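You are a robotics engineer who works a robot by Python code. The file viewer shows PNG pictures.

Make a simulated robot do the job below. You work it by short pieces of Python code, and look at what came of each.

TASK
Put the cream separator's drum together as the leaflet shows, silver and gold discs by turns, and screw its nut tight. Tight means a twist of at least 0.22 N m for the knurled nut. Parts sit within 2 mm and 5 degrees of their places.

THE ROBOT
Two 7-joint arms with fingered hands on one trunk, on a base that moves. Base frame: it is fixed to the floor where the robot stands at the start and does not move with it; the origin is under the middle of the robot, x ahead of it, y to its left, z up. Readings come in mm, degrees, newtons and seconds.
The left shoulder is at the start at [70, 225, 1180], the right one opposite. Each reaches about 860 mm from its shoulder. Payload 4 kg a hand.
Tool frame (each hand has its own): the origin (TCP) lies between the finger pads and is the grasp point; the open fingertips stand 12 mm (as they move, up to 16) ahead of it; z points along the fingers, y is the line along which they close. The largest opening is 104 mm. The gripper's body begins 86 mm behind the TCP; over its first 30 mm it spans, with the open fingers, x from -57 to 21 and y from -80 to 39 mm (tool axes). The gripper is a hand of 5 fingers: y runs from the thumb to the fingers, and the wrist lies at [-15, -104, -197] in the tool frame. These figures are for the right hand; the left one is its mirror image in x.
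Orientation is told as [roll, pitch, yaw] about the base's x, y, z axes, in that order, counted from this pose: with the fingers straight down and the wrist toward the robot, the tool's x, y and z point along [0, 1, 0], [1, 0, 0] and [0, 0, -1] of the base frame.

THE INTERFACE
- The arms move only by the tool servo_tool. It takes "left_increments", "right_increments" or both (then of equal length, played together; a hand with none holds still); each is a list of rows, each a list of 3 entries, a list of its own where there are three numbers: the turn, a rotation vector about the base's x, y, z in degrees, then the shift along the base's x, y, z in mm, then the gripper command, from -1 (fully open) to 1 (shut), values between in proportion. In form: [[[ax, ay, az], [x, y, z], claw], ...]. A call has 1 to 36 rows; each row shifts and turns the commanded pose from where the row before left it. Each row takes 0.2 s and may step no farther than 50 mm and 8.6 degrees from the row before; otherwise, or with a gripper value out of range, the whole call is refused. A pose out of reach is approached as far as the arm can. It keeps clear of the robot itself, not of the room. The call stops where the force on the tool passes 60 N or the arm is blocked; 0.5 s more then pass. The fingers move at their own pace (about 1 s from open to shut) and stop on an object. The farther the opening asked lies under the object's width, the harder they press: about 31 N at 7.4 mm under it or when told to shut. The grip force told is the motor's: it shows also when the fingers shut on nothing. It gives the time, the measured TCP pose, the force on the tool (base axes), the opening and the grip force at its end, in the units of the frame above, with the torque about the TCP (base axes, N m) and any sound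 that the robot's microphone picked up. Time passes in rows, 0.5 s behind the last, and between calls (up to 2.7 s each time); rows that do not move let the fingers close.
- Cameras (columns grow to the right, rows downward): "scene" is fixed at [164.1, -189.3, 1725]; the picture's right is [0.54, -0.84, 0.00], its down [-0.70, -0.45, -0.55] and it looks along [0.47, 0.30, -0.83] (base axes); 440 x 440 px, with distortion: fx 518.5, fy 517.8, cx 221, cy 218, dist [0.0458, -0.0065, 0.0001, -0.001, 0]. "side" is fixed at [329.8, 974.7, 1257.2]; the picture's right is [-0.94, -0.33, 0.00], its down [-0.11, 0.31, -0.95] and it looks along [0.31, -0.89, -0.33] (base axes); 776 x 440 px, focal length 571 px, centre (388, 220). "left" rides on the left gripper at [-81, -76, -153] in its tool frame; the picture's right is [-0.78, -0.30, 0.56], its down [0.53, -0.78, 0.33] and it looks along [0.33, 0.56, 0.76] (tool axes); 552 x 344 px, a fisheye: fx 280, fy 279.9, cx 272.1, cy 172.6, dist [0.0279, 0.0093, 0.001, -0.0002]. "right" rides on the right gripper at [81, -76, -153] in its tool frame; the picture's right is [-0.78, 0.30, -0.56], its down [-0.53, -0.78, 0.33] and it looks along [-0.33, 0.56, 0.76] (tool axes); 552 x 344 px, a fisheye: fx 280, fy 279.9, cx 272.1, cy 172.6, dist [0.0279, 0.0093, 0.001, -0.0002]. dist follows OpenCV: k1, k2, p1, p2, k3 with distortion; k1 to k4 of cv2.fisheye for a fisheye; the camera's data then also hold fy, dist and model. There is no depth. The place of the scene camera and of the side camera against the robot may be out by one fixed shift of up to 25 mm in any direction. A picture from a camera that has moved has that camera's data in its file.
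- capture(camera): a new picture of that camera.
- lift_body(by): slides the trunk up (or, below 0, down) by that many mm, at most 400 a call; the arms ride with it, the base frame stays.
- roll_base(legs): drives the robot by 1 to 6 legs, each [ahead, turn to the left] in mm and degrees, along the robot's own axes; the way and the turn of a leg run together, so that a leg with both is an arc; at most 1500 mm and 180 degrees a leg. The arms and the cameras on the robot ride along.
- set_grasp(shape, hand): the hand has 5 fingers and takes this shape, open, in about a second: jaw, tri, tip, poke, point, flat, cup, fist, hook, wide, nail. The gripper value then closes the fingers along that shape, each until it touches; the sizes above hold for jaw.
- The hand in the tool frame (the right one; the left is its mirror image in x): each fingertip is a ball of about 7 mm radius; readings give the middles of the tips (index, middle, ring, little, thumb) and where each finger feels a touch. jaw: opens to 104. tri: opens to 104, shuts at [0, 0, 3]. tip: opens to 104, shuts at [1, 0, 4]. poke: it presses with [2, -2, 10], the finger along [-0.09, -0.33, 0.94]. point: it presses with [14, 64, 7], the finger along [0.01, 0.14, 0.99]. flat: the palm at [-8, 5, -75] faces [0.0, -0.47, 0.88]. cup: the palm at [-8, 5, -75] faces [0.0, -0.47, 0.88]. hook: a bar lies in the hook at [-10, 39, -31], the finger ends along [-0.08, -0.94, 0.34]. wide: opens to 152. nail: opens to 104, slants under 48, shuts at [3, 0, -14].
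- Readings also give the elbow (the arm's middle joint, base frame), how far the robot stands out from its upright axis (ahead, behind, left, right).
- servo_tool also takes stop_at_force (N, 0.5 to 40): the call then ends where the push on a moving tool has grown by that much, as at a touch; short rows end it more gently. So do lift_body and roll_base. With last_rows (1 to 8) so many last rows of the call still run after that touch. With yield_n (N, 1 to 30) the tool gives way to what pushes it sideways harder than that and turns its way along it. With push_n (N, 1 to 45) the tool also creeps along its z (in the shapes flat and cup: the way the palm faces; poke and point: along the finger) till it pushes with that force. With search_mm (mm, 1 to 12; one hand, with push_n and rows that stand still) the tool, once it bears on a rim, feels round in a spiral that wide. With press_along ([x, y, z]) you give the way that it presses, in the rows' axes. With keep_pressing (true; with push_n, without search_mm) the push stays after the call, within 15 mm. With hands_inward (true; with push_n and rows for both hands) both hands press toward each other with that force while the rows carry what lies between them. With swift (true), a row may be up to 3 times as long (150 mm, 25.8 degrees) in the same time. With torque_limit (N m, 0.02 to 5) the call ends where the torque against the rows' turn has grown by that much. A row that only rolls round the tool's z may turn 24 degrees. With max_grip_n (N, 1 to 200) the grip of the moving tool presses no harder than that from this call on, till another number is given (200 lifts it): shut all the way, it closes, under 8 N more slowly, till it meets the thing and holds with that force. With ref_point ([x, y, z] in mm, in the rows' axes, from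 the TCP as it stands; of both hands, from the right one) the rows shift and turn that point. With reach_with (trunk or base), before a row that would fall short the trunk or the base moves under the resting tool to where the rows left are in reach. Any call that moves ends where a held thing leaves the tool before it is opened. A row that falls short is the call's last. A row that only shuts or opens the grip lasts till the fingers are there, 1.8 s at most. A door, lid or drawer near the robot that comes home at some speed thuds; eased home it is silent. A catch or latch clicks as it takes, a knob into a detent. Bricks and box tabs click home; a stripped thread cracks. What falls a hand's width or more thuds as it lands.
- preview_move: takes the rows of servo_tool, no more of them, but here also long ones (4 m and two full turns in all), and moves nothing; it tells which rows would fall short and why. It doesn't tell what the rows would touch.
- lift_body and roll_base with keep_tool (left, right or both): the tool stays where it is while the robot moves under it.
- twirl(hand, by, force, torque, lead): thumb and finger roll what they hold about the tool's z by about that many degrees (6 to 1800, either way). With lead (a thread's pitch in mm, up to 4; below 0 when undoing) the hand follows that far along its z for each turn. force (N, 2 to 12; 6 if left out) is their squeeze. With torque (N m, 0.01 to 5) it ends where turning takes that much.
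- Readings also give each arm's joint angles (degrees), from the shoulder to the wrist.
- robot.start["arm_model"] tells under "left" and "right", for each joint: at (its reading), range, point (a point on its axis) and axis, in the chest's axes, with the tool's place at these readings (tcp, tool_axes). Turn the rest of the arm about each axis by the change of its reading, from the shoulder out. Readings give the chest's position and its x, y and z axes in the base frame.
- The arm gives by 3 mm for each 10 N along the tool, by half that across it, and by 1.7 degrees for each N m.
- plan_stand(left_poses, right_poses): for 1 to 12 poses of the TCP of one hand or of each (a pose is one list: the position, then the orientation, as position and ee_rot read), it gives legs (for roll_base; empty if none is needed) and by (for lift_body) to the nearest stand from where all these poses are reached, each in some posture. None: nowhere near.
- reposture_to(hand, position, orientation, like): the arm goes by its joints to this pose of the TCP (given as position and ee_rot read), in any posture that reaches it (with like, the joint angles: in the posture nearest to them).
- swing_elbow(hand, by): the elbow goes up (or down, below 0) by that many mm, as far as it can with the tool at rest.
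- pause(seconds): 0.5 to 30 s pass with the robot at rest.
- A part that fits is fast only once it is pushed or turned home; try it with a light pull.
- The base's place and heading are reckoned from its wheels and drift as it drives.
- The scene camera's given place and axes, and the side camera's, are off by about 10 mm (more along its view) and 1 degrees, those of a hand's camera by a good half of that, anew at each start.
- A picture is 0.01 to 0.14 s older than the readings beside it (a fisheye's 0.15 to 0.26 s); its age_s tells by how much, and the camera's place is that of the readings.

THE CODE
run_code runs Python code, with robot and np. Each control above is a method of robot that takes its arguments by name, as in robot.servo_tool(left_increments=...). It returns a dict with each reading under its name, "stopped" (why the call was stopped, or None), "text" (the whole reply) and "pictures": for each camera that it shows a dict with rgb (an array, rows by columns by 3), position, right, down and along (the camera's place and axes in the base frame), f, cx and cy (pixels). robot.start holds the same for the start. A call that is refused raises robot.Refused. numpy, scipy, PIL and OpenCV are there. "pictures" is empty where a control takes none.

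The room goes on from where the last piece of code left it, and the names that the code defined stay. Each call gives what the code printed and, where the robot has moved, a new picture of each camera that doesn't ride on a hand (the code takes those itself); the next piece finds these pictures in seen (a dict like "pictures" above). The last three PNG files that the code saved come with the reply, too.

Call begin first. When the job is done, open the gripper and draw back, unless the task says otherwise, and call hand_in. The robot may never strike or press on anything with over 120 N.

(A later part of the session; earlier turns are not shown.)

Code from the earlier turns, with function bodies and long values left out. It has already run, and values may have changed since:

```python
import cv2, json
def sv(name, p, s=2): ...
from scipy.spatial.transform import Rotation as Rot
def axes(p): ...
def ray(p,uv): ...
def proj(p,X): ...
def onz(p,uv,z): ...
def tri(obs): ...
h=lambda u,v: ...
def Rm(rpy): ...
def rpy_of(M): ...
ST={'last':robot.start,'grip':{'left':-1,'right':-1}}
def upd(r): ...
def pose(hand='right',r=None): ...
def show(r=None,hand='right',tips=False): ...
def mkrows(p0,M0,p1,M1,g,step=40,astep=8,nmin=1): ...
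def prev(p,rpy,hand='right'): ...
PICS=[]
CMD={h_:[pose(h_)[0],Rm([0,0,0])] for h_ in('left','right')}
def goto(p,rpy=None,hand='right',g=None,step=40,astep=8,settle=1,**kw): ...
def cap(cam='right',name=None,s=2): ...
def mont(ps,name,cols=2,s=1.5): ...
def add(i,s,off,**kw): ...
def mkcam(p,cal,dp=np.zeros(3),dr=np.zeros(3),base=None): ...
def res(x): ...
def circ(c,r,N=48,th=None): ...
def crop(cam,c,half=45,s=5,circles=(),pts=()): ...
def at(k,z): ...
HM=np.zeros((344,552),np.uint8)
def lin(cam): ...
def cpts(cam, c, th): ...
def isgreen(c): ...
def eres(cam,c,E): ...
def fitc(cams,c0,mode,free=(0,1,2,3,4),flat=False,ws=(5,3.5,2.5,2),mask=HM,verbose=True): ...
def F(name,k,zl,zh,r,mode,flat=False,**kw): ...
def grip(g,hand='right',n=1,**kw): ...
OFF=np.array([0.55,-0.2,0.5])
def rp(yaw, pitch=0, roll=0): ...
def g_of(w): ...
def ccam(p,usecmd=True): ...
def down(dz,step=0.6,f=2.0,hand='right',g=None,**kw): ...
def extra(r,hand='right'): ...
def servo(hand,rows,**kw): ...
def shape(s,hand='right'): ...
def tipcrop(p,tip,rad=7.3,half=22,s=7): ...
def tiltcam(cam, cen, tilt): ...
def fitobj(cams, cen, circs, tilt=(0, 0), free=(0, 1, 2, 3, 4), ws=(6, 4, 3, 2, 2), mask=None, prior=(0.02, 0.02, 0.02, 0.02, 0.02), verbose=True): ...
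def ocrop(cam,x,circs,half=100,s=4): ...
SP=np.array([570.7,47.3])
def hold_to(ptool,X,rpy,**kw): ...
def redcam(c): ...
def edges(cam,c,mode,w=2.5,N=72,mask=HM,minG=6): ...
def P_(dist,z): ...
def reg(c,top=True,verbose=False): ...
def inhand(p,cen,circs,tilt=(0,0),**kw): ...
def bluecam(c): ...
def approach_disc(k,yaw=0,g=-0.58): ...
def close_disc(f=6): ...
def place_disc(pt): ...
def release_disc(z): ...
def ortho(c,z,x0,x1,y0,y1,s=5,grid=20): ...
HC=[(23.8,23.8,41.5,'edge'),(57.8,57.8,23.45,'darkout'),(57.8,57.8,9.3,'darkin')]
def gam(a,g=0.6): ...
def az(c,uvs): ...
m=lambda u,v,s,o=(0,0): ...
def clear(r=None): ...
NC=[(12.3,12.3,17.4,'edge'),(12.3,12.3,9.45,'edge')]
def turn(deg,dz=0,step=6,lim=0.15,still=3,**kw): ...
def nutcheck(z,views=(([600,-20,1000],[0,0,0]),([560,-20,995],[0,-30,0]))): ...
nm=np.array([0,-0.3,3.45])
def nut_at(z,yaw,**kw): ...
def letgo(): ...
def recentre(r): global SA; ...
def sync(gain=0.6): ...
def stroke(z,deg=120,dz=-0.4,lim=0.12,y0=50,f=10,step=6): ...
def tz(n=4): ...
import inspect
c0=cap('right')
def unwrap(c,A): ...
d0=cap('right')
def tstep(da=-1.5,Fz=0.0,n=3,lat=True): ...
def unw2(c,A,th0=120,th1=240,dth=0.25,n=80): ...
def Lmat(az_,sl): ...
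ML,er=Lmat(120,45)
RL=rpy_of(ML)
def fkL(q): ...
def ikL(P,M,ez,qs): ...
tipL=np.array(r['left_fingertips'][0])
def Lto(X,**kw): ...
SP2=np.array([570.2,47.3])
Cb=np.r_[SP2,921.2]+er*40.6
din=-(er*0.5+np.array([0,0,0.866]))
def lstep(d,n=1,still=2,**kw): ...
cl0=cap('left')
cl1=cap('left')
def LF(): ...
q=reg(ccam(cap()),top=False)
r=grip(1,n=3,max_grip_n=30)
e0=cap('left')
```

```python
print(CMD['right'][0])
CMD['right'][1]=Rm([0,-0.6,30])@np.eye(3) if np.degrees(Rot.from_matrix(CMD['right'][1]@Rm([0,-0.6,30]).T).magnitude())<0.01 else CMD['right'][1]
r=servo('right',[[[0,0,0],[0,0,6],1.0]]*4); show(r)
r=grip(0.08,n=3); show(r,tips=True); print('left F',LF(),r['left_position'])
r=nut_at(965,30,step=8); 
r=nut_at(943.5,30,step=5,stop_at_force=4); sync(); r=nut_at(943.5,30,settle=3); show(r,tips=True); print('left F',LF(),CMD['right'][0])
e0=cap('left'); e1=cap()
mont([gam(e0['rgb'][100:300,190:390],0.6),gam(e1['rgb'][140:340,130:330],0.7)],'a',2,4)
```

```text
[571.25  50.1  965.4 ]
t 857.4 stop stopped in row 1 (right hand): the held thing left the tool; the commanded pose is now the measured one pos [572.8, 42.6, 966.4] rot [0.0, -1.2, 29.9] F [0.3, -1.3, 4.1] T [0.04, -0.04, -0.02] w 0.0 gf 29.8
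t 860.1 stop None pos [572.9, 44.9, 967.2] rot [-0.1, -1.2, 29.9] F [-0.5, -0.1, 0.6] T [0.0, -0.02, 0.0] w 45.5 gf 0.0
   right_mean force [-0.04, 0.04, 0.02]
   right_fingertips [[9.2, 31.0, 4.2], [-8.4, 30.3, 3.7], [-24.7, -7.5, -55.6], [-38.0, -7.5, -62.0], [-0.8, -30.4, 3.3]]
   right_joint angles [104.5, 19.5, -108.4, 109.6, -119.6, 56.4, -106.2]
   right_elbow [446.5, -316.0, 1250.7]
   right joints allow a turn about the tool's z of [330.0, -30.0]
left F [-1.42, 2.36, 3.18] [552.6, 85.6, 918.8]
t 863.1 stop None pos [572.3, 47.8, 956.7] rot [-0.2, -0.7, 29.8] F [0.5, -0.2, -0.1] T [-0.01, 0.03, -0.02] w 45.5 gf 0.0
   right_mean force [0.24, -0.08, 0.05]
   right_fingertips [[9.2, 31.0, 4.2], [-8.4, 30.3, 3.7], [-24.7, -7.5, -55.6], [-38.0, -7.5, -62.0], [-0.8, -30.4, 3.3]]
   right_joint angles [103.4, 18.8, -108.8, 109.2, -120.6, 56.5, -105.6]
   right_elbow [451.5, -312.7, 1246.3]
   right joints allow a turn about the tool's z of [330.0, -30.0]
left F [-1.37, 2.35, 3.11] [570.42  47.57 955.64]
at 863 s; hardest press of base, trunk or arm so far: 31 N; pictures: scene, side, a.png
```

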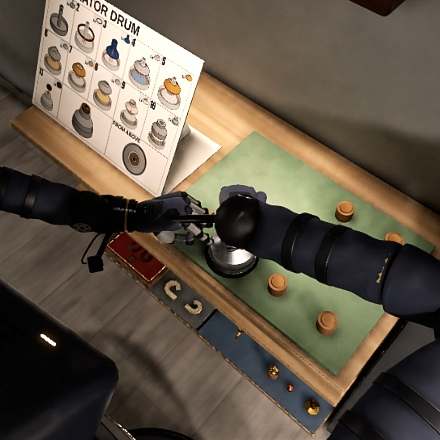

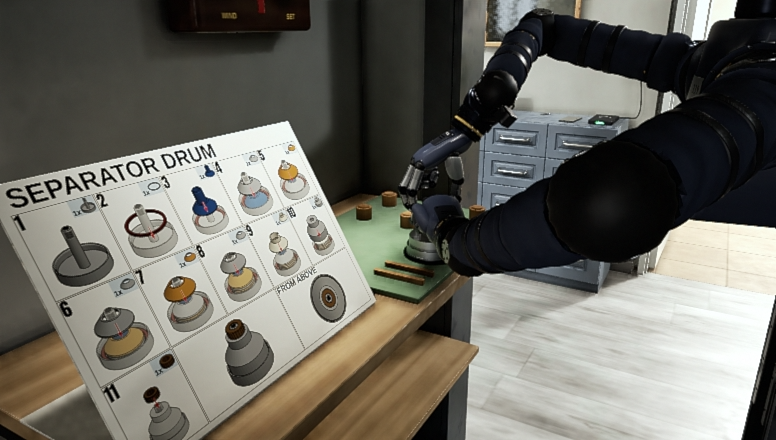

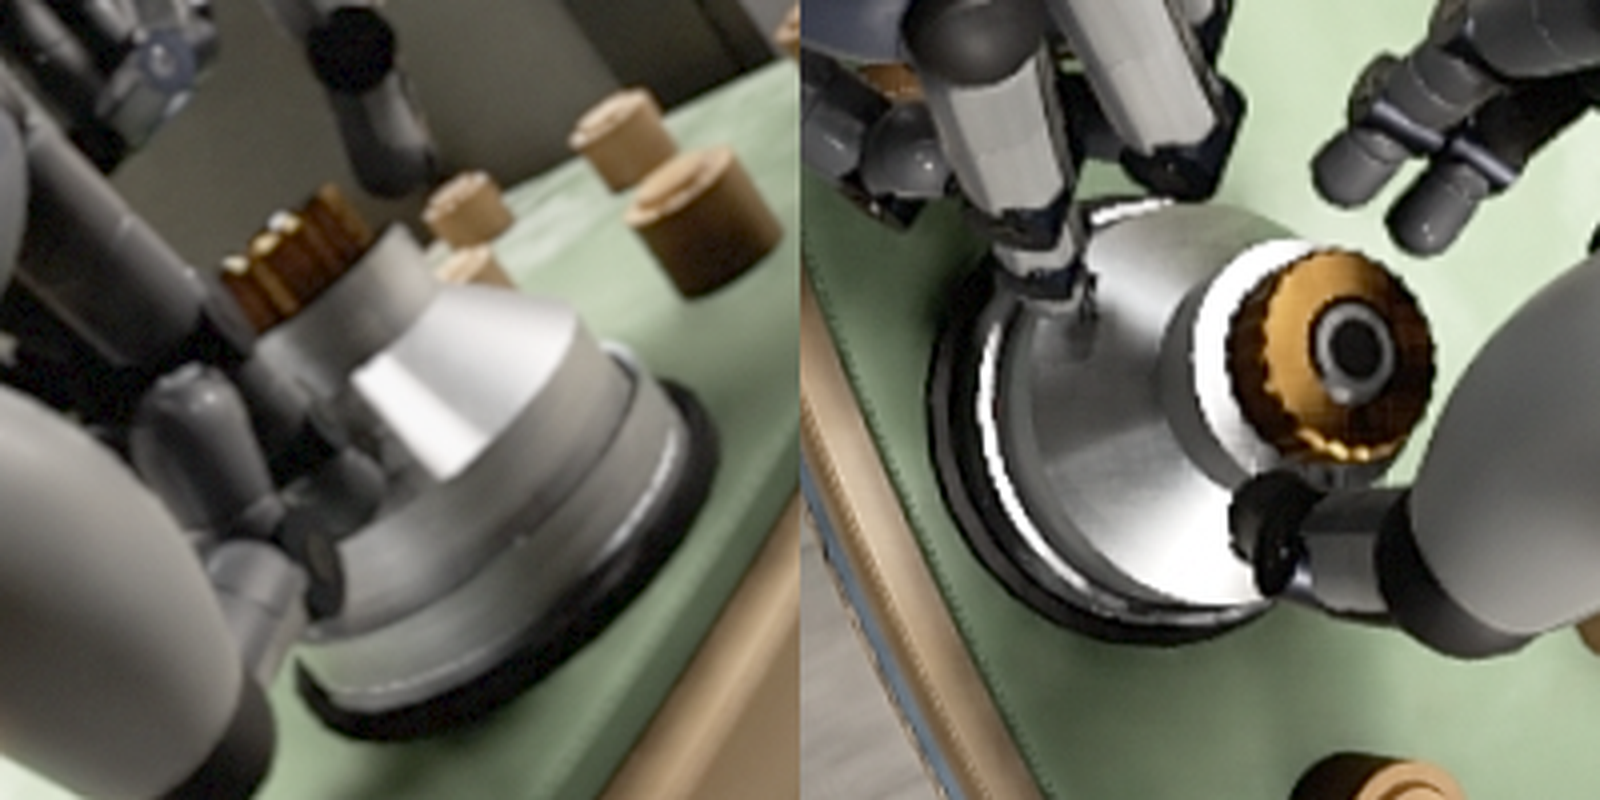

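```python
CMD['left'][0]=np.array(pose('left')[0])
for k in range(6):
    r=lstep(np.array([0,0,-0.8])-er*0.25,n=2,still=3)
    F_=np.array(r['left_mean force'])
    if F_[2]>10 or np.linalg.norm(F_)>14: break
def nut_in_tool(p):
    q=ccam(p,usecmd=False); x=fitobj([q],[*SP,943.3],NC,free=(0,1),ws=(4,2.5,2),mask=HM)
    return x, p['R'].T@(np.r_[x[:2],953]-p['tcp'])
for p in (c0,d0,cap()): print(nut_in_tool(p)[1], p['tcp'])
```

```text
L [551.8, 85.6, 917.3] F [-1.47, 2.82, 4.04] tip [-3.1, -0.1, 2.9] [[-3.2, 3.0, 11.0], None, None, None, None] None
L [551.7, 85.4, 917.1] F [-2.63, 3.45, 5.21] tip [-3.1, -0.1, 2.9] [[-6.1, 3.3, 10.1], None, None, None, None] None
L [551.1, 84.8, 916.3] F [-2.47, 4.68, 6.22] tip [-3.1, -0.1, 2.9] None None
L [551.1, 84.8, 916.3] F [-2.98, 4.52, 6.14] tip [-3.1, -0.1, 2.9] [[-6.5, 3.5, 9.6], None, None, None, None] None
L [551.2, 84.3, 916.5] F [-3.56, 6.12, 9.01] tip [-3.1, -0.1, 2.9] None None
L [551.4, 84.7, 916.1] F [-4.28, 6.63, 10.17] tip [-2.9, -1.4, 2.9] [[-5.8, 2.9, 9.9], None, None, None, None] None
[571.53  48.51 943.3    0.     0.  ] n [65, 73] mad 0.26
[-0.45  1.01  2.51] [570.4  48.4 955.5]
[572.    48.05 943.3    0.     0.  ] n [70, 66] mad 0.31
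[0.14 0.87 2.9 ] [571.3  47.5 955.9]
[573.48  45.82 943.3    0.     0.  ] n [80, 66] mad 0.24
[-3.3   1.37  3.83] [570.6  48.  956.8]
at 871 s; hardest press of base, trunk or arm so far: 31 N; pictures: scene, side
```

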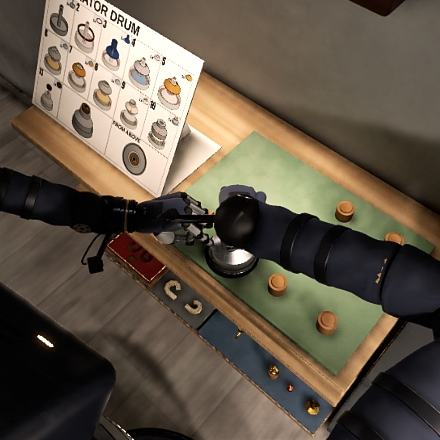

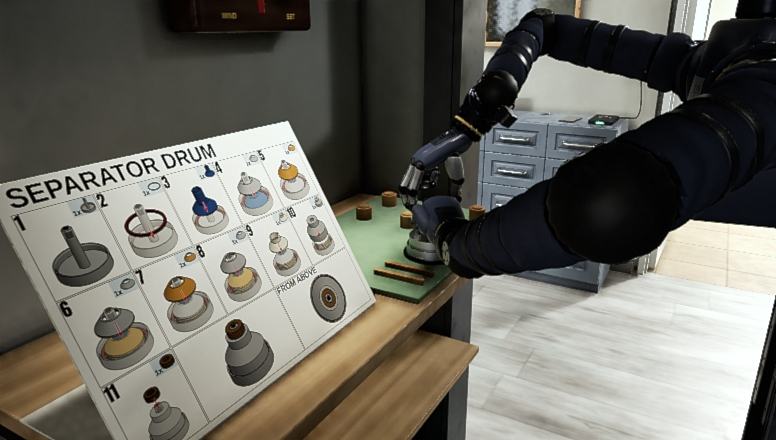

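```python
r=servo('right',[[[0,0,0],[0.95,-1.25,-0.9],0.08]]*2+[[[0,0,0],[0,0,0],0.08]]*2); show(r)
p=cap(); print(nut_in_tool(p)[1])
r=grip(1,n=3,max_grip_n=10); show(r,tips=True); print('left F',LF())
e0=cap('left'); e1=cap(); print(nut_in_tool(e1)[1])
mont([gam(e0['rgb'][100:300,190:390],0.6),gam(e1['rgb'][140:340,130:330],0.7)],'a',2,4)
```

```text
t 875.9 stop None pos [572.8, 45.9, 954.7] rot [-0.3, -0.7, 29.8] F [0.3, 0.3, -0.4] T [-0.01, -0.03, 0.03] w 45.5 gf 0.0
[573.78  46.16 943.3    0.     0.  ] n [85, 108] mad 0.42
[-0.25  0.96  1.71]
t 878.2 stop None pos [572.9, 46.9, 954.7] rot [-0.4, -0.8, 29.6] F [2.1, 1.5, 3.2] T [0.07, -0.11, -0.13] w 18.8 gf 10.0
   right_mean force [0.69, 0.25, 1.11]
   right_fingertips [[10.3, 15.0, 5.4], [-8.9, 18.5, 3.7], [-24.7, -7.5, -55.6], [-38.0, -7.5, -62.0], [-1.0, -21.9, 2.8]]
   right_touch [[8.8, 12.4, 5.2], [-4.8, 14.3, 10.8], None, None, [-0.5, -18.5, 4.1]]
   right_joint angles [103.2, 19.1, -109.0, 108.8, -120.7, 56.1, -106.0]
   right_elbow [451.5, -315.2, 1242.3]
   right joints allow a turn about the tool's z of [330.0, -30.0]
left F [-4.36, 6.6, 9.92]
[573.48  46.69 943.3    0.     0.  ] n [55, 62] mad 0.24
[-0.46  0.38  1.71]
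at 879 s; hardest press of base, trunk or arm so far: 31 N; pictures: scene, side, a.png
```

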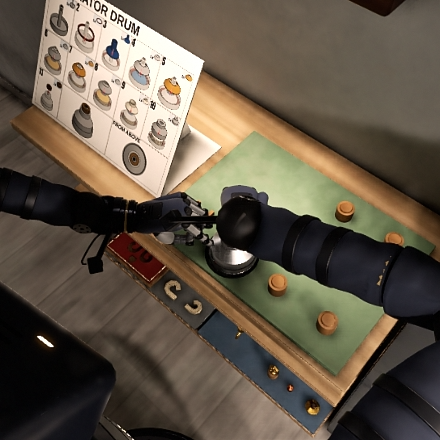

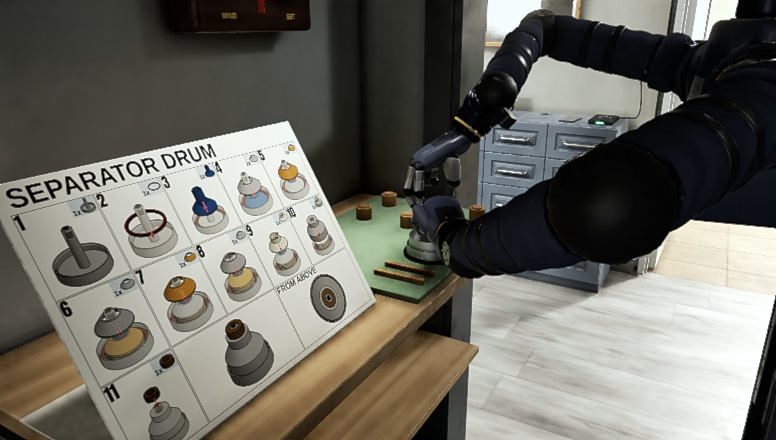

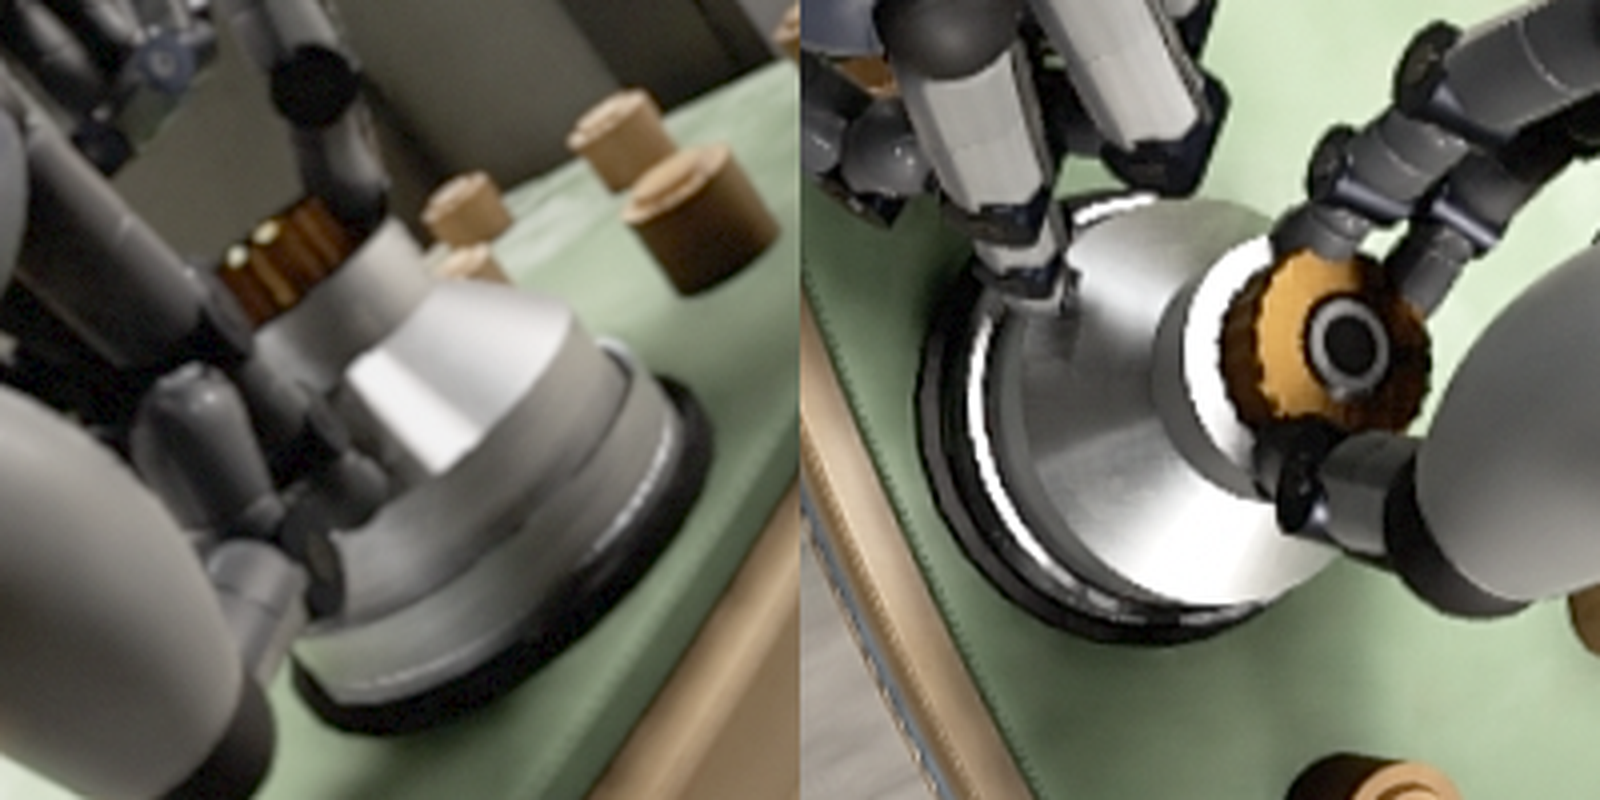

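```python
r=grip(0.15,n=2)
r=servo('right',[[[0,0,0],[0,0,0.85],0.15]]*2+[[[0,0,0],[0,0,0],0.15]]*2); show(r)
r=grip(1,n=3,max_grip_n=10); show(r,tips=True); print('left F',LF())
tt=[q for q in r['right_touch'] if q]
if len(tt)==3 and max(q[2] for q in tt)<7.5:
    r=grip(1,n=3,max_grip_n=25); show(r,tips=True); print('left F',LF())
print(tz(3))
e0=cap('left'); e1=cap(); print(nut_in_tool(e1)[1])
mont([gam(e0['rgb'][125:205,230:310],0.5),gam(e1['rgb'][185:265,225:305],0.7)],'a',2,10)
```

```text
t 882.2 stop None pos [572.2, 45.4, 956.6] rot [-0.3, -0.8, 29.7] F [-0.1, 0.5, -0.2] T [-0.02, -0.01, -0.01] w 44.7 gf 0.2
t 884.1 stop None pos [574.8, 46.9, 964.7] rot [-0.1, -1.2, 29.8] F [2.7, 2.1, 8.8] T [-0.25, 0.11, 0.0] w 19.2 gf 6.2
   right_mean force [0.32, -0.24, 3.9]
   right_fingertips [[9.9, 11.1, 4.9], [-9.0, 16.9, 5.4], [-25.2, -6.2, -55.6], [-35.8, -8.5, -62.5], [0.0, -21.6, 3.0]]
   right_joint angles [103.8, 19.2, -108.4, 108.7, -119.9, 56.2, -106.5]
   right_elbow [451.5, -313.4, 1244.9]
   right joints allow a turn about the tool's z of [330.0, -30.0]
left F [-4.16, 6.53, 9.62]
Traceback (most recent call last):
  File "code112", line 4, in <module>
    tt=[q for q in r['right_touch'] if q]
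                   ~^^^^^^^^^^^^^^^
KeyError: 'right_touch'
at 884 s; hardest press of base, trunk or arm so far: 31 N; pictures: scene, side
```

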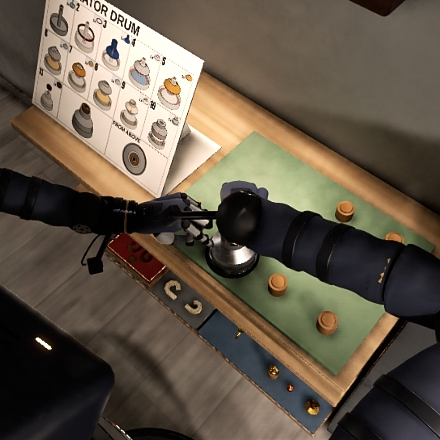

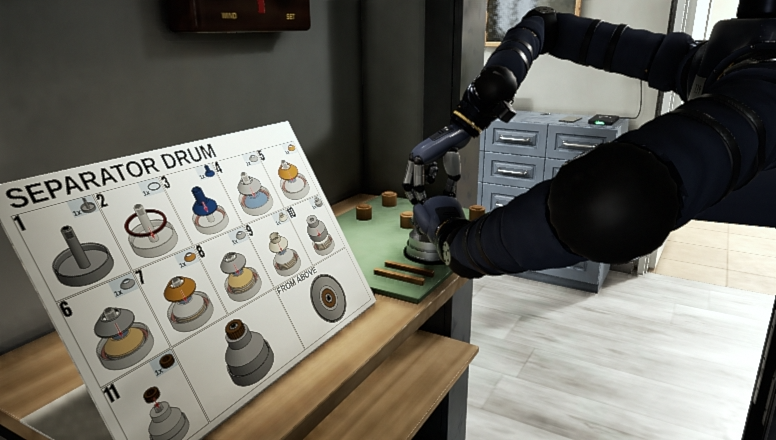

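```python
print(r['text'])
e0=cap('left'); e1=cap()
mont([gam(e0['rgb'][115:215,220:320],0.5),gam(e1['rgb'][175:275,215:315],0.7)],'a',2,8)
```

```text
t: 884.1
left_position: [550.1, 85.1, 915.8]
left_ee_rot: [0.4, -45.6, -60.4]
left_wrist_force: [-1.7, 2.4, 5.5]
left_mean force: [-4.16, 6.53, 9.62]
left_torque: [0.1, 0.06, -0.02]
left_gripper_width: 0.2
left_gripper_force: 0.0
left_shape: poke
left_fingertips: [[-2.9, -1.4, 2.9], [8.8, -4.5, -47.1], [24.5, -6.9, -54.5], [36.6, -8.6, -62.2], [-5.5, -2.9, -40.8]]
left_joint angles: [76.3, 61.0, -111.9, 114.8, 68.7, 19.6, -1.0]
left_elbow: [309.4, 503.5, 1124.9]
right_position: [574.8, 46.9, 964.7]
right_ee_rot: [-0.1, -1.2, 29.8]
right_wrist_force: [2.7, 2.1, 8.8]
right_mean force: [0.32, -0.24, 3.9]
right_torque: [-0.25, 0.11, 0.0]
right_gripper_width: 19.2
right_gripper_force: 6.2
right_shape: tri
right_fingertips: [[9.9, 11.1, 4.9], [-9.0, 16.9, 5.4], [-25.2, -6.2, -55.6], [-35.8, -8.5, -62.5], [0.0, -21.6, 3.0]]
right_joint angles: [103.8, 19.2, -108.4, 108.7, -119.9, 56.2, -106.5]
right_elbow: [451.5, -313.4, 1244.9]
right joints allow a turn about the tool's z of: [330.0, -30.0]
trunk travel left (down, up): [-671.0, 269.0]
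robot x, y, heading: [72.8, 0.8, 0.0]
stands out: [560.0, 270.0, 580.0, 381.0]
chest position: [65.8, 0.5, 1176.2]
chest axes: [[1.0, 0.0002, 0.0029], [-0.0002, 1.0, -0.0009], [-0.0029, 0.0009, 1.0]]
hardest press of base, trunk or arm so far: 31 N
at 886 s; hardest press of base, trunk or arm so far: 31 N; pictures: a.png
```

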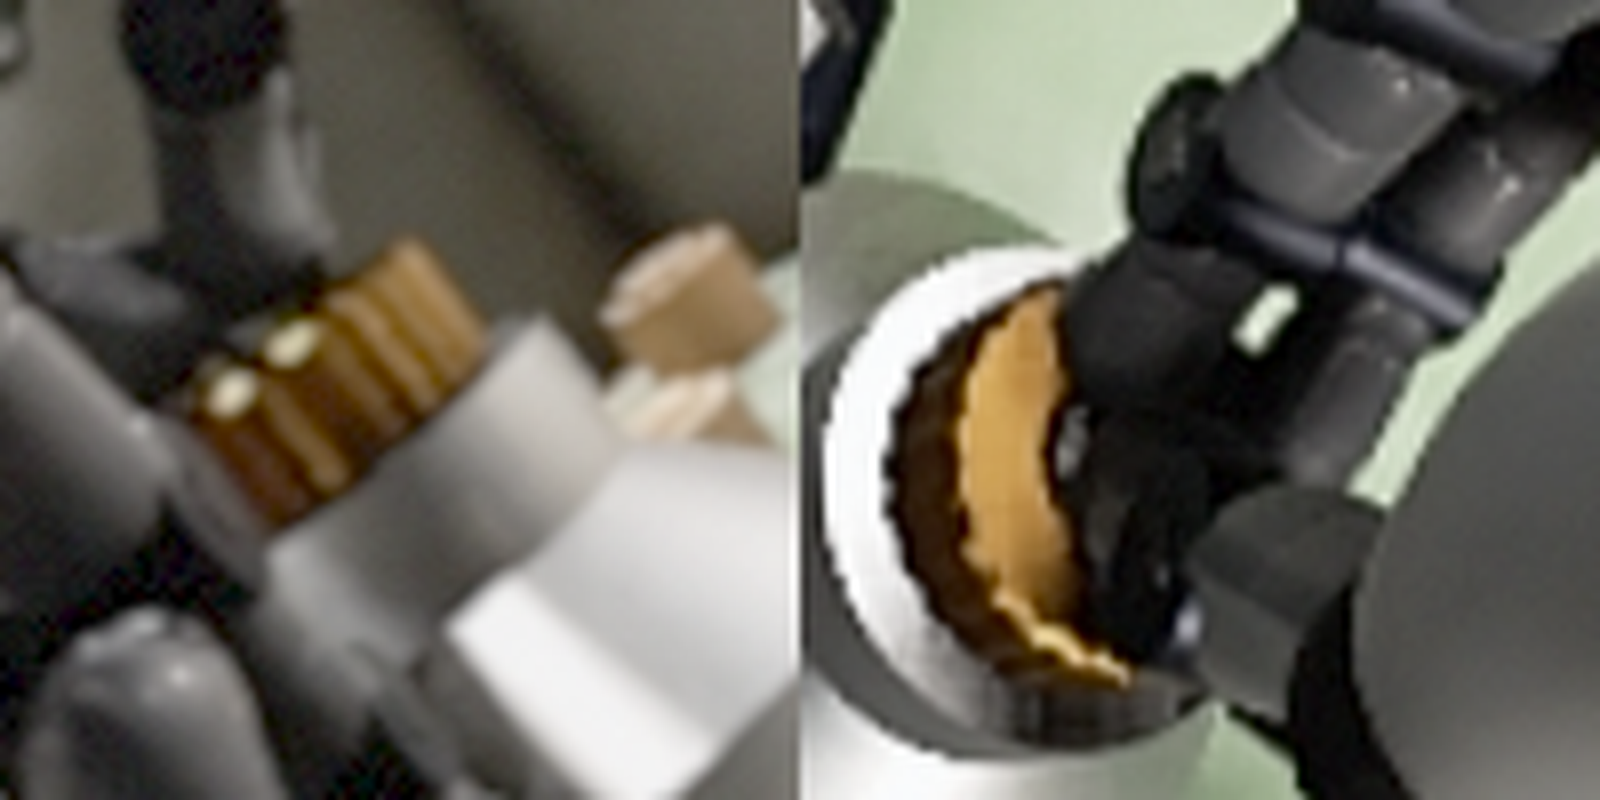

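```python
r=servo('right',[[[0,0,0],[0,0,3],0.08]]*3+[[[0,0,0],[0,0,0],0.08]]*3); show(r)
CMD['left'][0]=np.array(pose('left')[0])
r=lstep(-din*9,n=4,still=3)
CMD['right']=[pose()[0]-OFF,pose()[1]]
SA=np.array([571.6,46.0])
def nut_at(z,yaw,pitch=-1.8,**kw): return hold_to(nm,[*SA,z+9.0],[0,pitch,yaw],**kw)
r=nut_at(960,30,step=8); r=nut_at(944,30,step=5,stop_at_force=4); sync(); r=nut_at(944,30,settle=3); show(r)
for it in range(2):
    p=cap(); x,nt=nut_in_tool(p); print(nt,p['tcp'])
    d=p['R']@np.r_[nt[:2]-[-0.2,0.8],0]; d[2]=0
    if np.linalg.norm(d)<0.6: break
    r=servo('right',[[[0,0,0],list(d),0.08]]+[[[0,0,0],[0,0,0],0.08]]*3)
show(r)
e0=cap('left'); e1=cap()
mont([gam(e0['rgb'][115:215,220:320],0.5),gam(e1['rgb'][175:275,215:315],0.7)],'a',2,8)
```

```text
t 887.6 stop None pos [573.8, 44.6, 964.5] rot [-0.3, -0.8, 29.7] F [0.1, -0.5, 0.0] T [0.01, 0.01, 0.03] w 47.2 gf 0.1
L [551.6, 85.1, 919.0] F [-0.29, -0.26, 0.43] tip [-3.2, -0.4, 2.9] None None
t 892.8 stop None pos [573.1, 44.2, 956.5] rot [0.4, -1.6, 30.3] F [-0.2, -0.6, -0.7] T [0.02, 0.0, 0.0] w 47.2 gf 0.0
[568.47  47.33 943.3    0.     0.  ] n [55, 66] mad 0.64
[ 5.01 -2.51  3.47] [573.1  44.2 956.5]
[569.87  45.73 943.3    0.     0.  ] n [58, 30] mad 0.68
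[-3.06 -0.12  1.68] [568.4  48.4 954.7]
t 894.5 stop None pos [567.7, 46.1, 955.0] rot [0.4, -1.6, 30.3] F [0.1, -0.8, -0.1] T [0.0, -0.01, -0.04] w 47.2 gf 0.0
at 895 s; hardest press of base, trunk or arm so far: 31 N; pictures: scene, side, a.png
```

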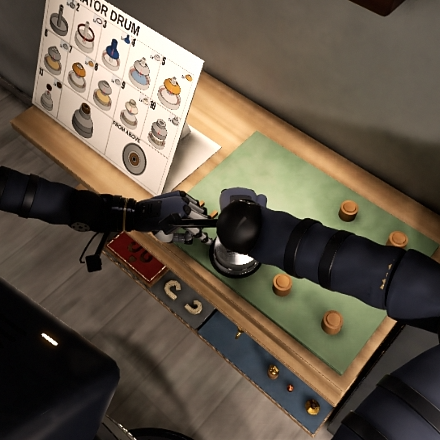

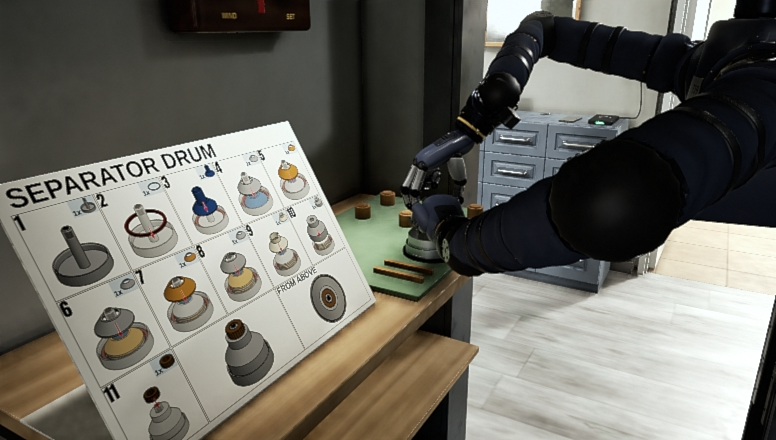

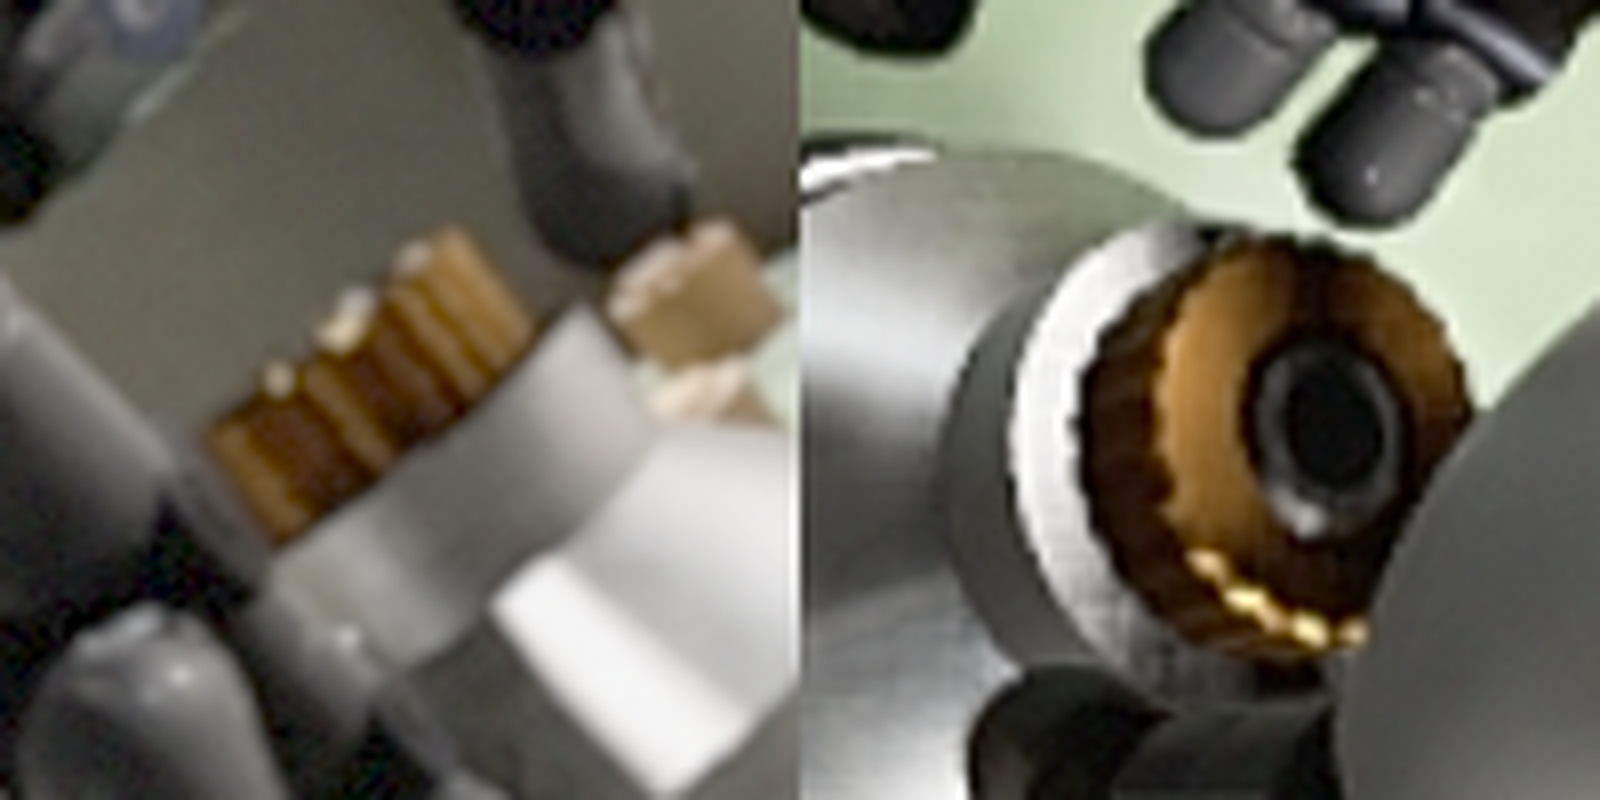

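```python
sc=cap('scene'); sd=cap('side')
olds=[p for p in PICS if p['rgb'].shape[:2]==(440,440) and p is not sc]
print([p['id'] for p in olds])
s0=robot.start['pictures']['scene']; d0_=robot.start['pictures']['side']
def rg(a,b):
    A=cv2.cvtColor(a,cv2.COLOR_RGB2GRAY); B=cv2.cvtColor(b,cv2.COLOR_RGB2GRAY); return np.dstack([A,B,B])
ref=olds[-1]
mont([ref['rgb'][110:400,130:440],sc['rgb'][110:400,130:440],rg(ref['rgb'],sc['rgb'])[110:400,130:440]],'a',3,1.8)
sv('b',rg(d0_['rgb'],sd['rgb'])[170:320,310:540],5)
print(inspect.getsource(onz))
for a,b in [((344,211),(348,210)),((276,285),(282,284)),((326,322),(331,322)),((253,132),(257,130))]:
    print(onz(sc,a,890),onz(sc,b,890)-onz(sc,a,890))
```

```text
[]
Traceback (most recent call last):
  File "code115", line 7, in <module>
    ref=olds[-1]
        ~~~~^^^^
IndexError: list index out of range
at 895 s; hardest press of base, trunk or arm so far: 31 N; pictures: none, as the robot has not moved
```

```python
sv('b',np.vstack([rg(d0_['rgb'],sd['rgb'])[170:320,310:540]]),5)
sv('a',sc['rgb'][110:400,130:440],3)
for a,b in [((344,211),(348,210)),((276,285),(282,284)),((326,322),(331,322)),((253,132),(257,130))]:
    print(onz(sc,a,890),onz(sc,b,890)-onz(sc,a,890))
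e1=cap(); sv('c',gam(e1['rgb'],0.8),2)
show(tips=True); show(hand='left')
```

```text
[776.44 -85.09 890.  ] [ 6.33 -5.56  0.  ]
[565.41 -50.9  890.  ] [ 7.46 -8.06  0.  ]
[ 550.01 -156.39  890.  ] [ 4.57 -7.15  0.  ]
[861.42 170.27 890.  ] [ 9.73 -4.38  0.  ]
t 894.5 stop None pos [567.7, 46.1, 955.0] rot [0.4, -1.6, 30.3] F [0.1, -0.8, -0.1] T [0.0, -0.01, -0.04] w 47.2 gf 0.0
   right_mean force [0.01, -0.04, -0.19]
   right_fingertips [[9.5, 31.1, 4.6], [-9.0, 30.6, 3.7], [-24.6, -6.7, -56.1], [-36.2, -8.3, -61.1], [0.7, -31.9, 2.9]]
   right_joint angles [102.8, 19.8, -108.6, 110.7, -122.6, 56.2, -104.6]
   right_elbow [451.3, -319.6, 1239.6]
   right joints allow a turn about the tool's z of [330.0, -40.0]
t 894.5 stop None pos [551.0, 87.8, 920.2] rot [0.1, -45.4, -60.2] F [0.0, -0.3, 0.4] T [0.0, 0.0, 0.01] w 0.2 gf 0.1
at 895 s; hardest press of base, trunk or arm so far: 31 N; pictures: b.png, a.png, c.png
```

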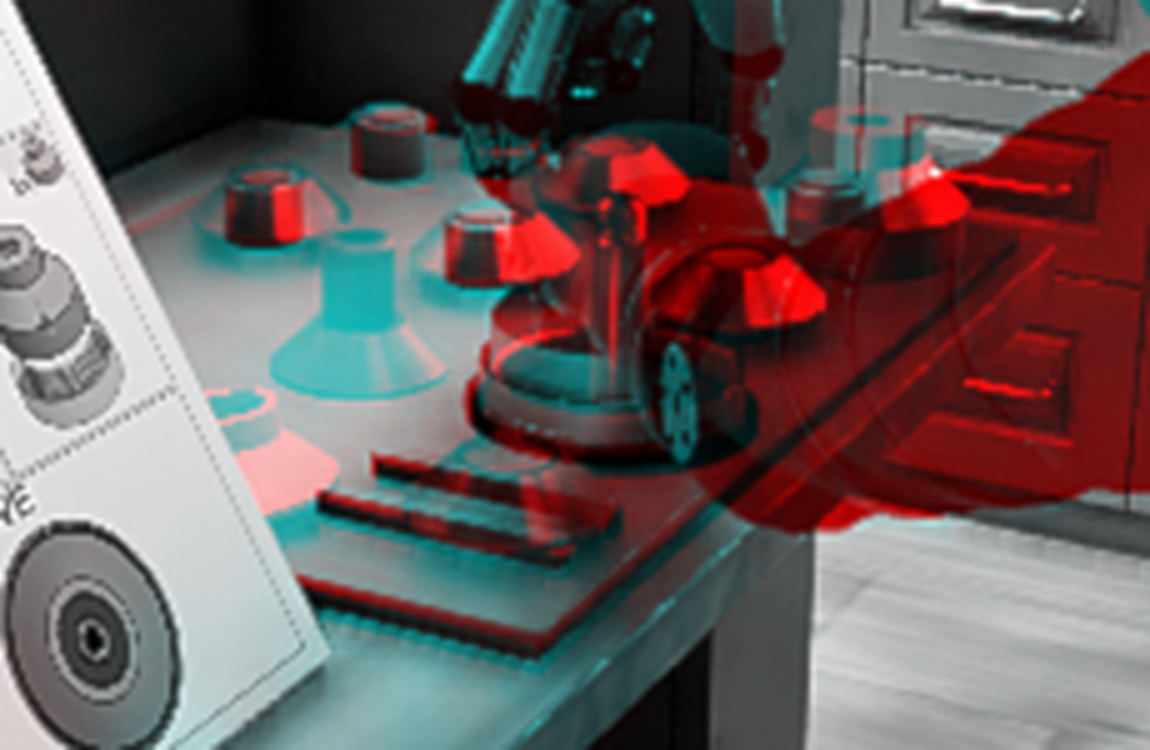

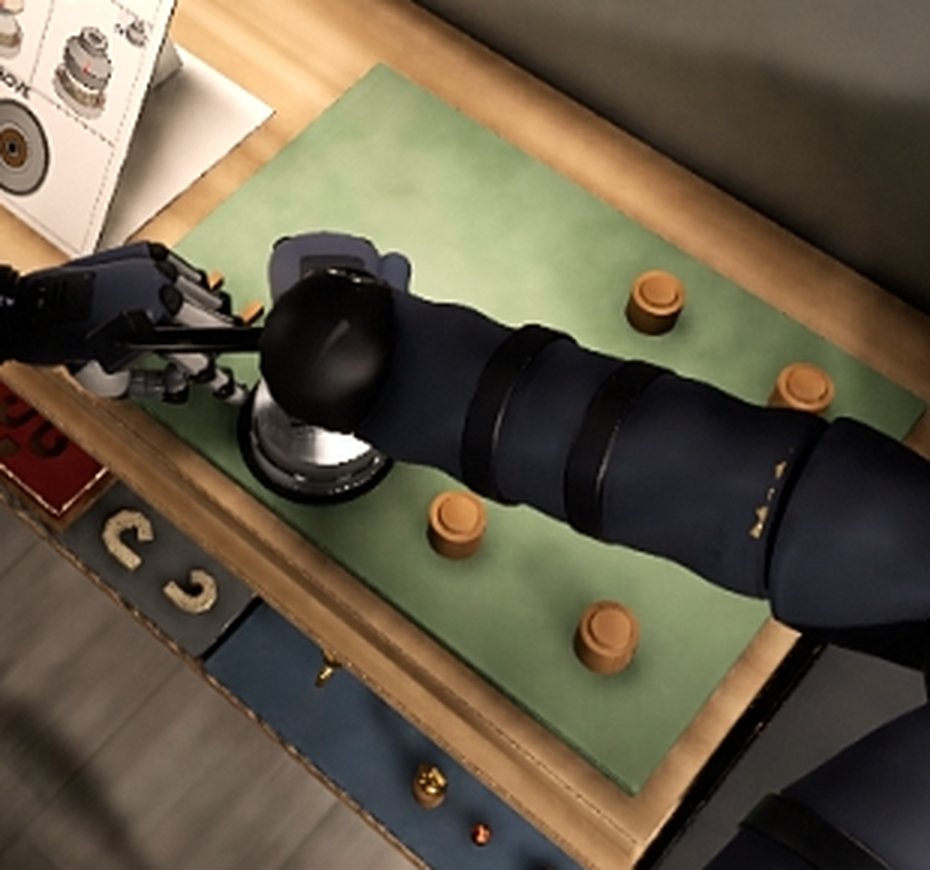

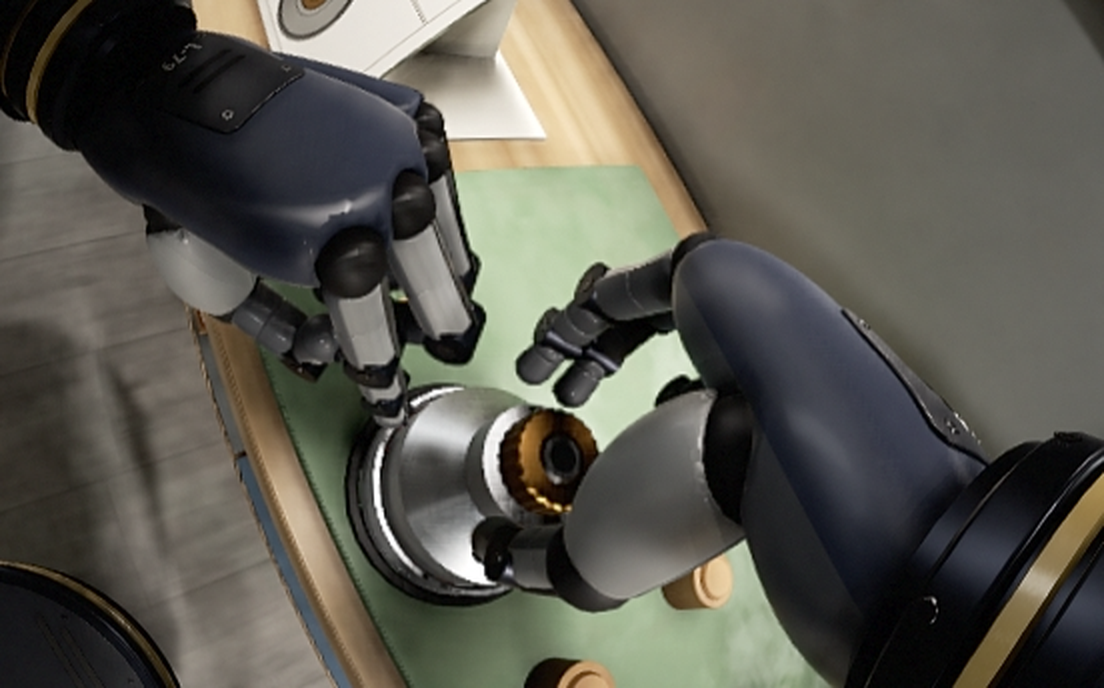

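```python
r=servo('right',[[[0,0,0],[0,0,6],0.08]]*5+[[[0,0,0],[0,0,0],0.08]]*2); show(r)
SP=np.array([577.,39.5]); SA=SP.copy()
r=nut_at(975,30,pitch=-1.0,settle=3); show(r)
p=cap(); q=ccam(p,usecmd=False)
x=fitobj([q],[*SP,943.3],NC,free=(0,1),ws=(8,5,3,2),mask=HM)
xh=fitobj([q],[*x[:2],884.5],HC[:1]+[(57.8,57.8,23.45,'edge')],free=(0,1),ws=(4,2.5,2),mask=HM)
sv('a',gam(crop(q,[*x[:2],935],60,7,[(x[:3]+[0,0,12.3],17.4),(x[:3]+[0,0,12.3],9.45),(xh[:3]+[0,0,57.8],23.45),(xh[:3]+[0,0,23.8],41.5),((*xh[:2],877.3),52.1)]),0.7),1)
```

```text
t 896.0 stop None pos [568.4, 45.2, 985.2] rot [0.4, -1.7, 30.3] F [0.3, 0.1, -0.8] T [0.0, -0.02, 0.0] w 47.2 gf 0.1
t 896.9 stop None pos [576.6, 39.9, 986.5] rot [-0.1, -1.3, 29.7] F [-0.2, -0.7, -0.6] T [0.0, -0.05, 0.02] w 47.2 gf 0.2
[576.86  39.15 943.3    0.     0.  ] n [108, 25] mad 0.29
[576.51  38.95 884.5    0.     0.  ] n [83, 89] mad 0.24
at 897 s; hardest press of base, trunk or arm so far: 31 N; pictures: scene, side, a.png
```

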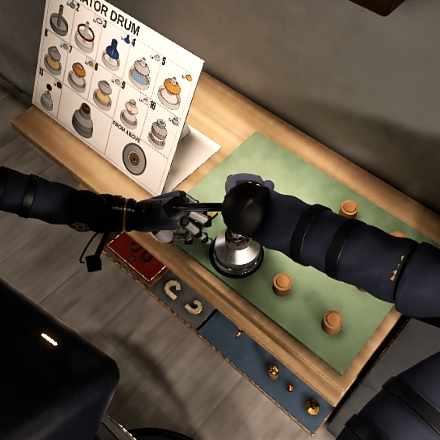

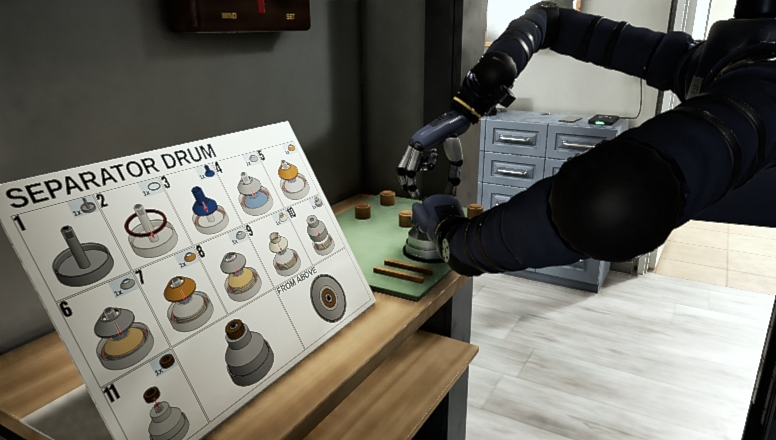

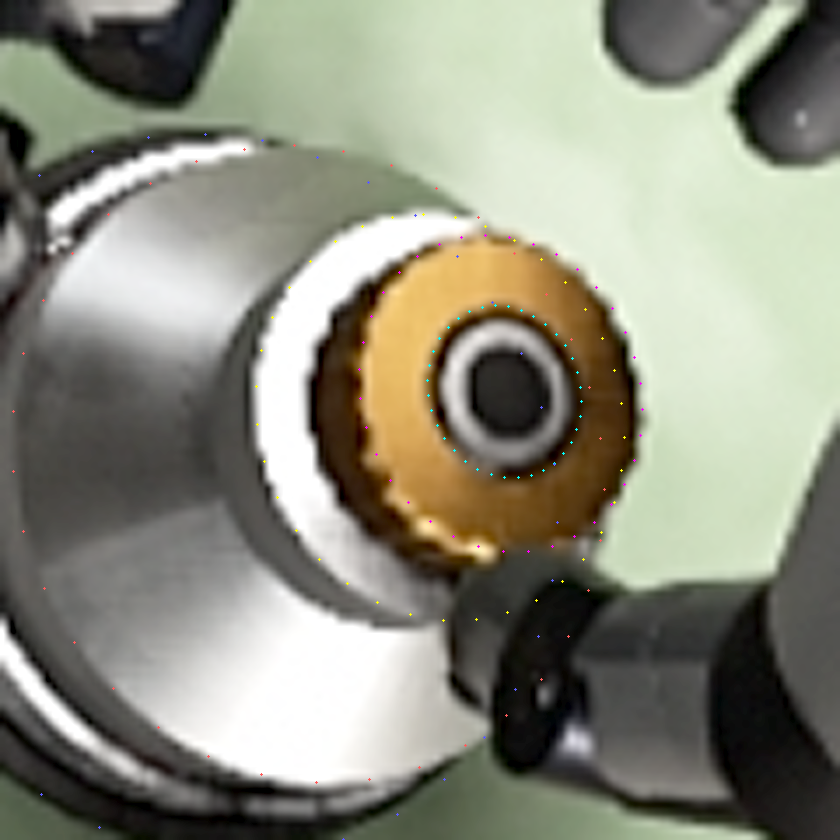

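```python
SP=np.array([576.7,39.1]); SA=SP.copy()
r=nut_at(955,30,step=8); r=nut_at(943.5,30,step=4,stop_at_force=4); sync(); r=nut_at(943.5,30,settle=3); show(r)
for it in range(3):
    p=cap(); x,nt=nut_in_tool(p); print(nt,p['tcp'])
    d=p['R']@np.r_[nt[:2]-[-0.2,0.8],0]; d[2]=0
    if np.linalg.norm(d)<0.7 or np.linalg.norm(d)>4: break
    r=servo('right',[[[0,0,0],list(d*0.8),0.08]]+[[[0,0,0],[0,0,0],0.08]]*3)
r=grip(0.33,n=3); show(r,tips=True)
r=grip(1,n=3,max_grip_n=6); show(r,tips=True)
e0=cap('left'); e1=cap()
mont([gam(e0['rgb'][115:215,230:330],0.5),gam(e1['rgb'][175:275,215:315],0.7)],'a',2,8)
```

```text
t 900.6 stop None pos [576.8, 38.9, 956.0] rot [-0.1, -1.7, 29.9] F [0.5, 0.5, -0.1] T [0.02, 0.02, 0.01] w 47.2 gf 0.0
[576.98  38.21 943.3    0.     0.  ] n [83, 79] mad 0.33
[-0.68 -0.27  2.99] [576.8  38.9 956. ]
[576.94  38.13 943.3    0.     0.  ] n [86, 71] mad 0.33
[-0.73  0.46  2.82] [576.1  38.5 955.8]
t 902.7 stop None pos [575.9, 38.4, 956.6] rot [-0.1, -2.1, 29.8] F [-0.1, -0.7, 0.0] T [0.0, -0.01, 0.02] w 35.1 gf 0.1
   right_mean force [-0.69, -0.33, 0.15]
   right_fingertips [[8.7, 23.8, 4.5], [-9.0, 23.8, 4.2], [-25.5, -6.9, -55.3], [-37.2, -8.1, -62.0], [-0.3, -26.9, 3.6]]
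   right_joint angles [102.6, 20.8, -108.5, 110.3, -123.0, 56.2, -105.5]
   right_elbow [449.9, -326.8, 1240.2]
   right joints allow a turn about the tool's z of [330.0, -30.0]
t 904.0 stop None pos [575.7, 40.3, 956.3] rot [-0.1, -2.1, 29.8] F [-1.1, -0.9, -0.3] T [0.0, -0.02, 0.01] w 28.0 gf 4.4
   right_mean force [-0.16, -0.23, 0.15]
   right_fingertips [[9.3, 21.9, 4.0], [-9.2, 21.4, 3.7], [-24.8, -6.3, -61.0], [-36.0, -7.5, -65.7], [0.2, -24.6, 2.5]]
   right_touch [[6.7, 16.4, 4.0], [-6.4, 15.9, 4.1], None, None, [0.5, -17.2, 2.5]]
   right_joint angles [102.6, 20.8, -108.5, 110.3, -122.9, 56.1, -105.6]
   right_elbow [449.9, -326.8, 1240.2]
   right joints allow a turn about the tool's z of [330.0, -30.0]
at 904 s; hardest press of base, trunk or arm so far: 31 N; pictures: scene, side, a.png
```

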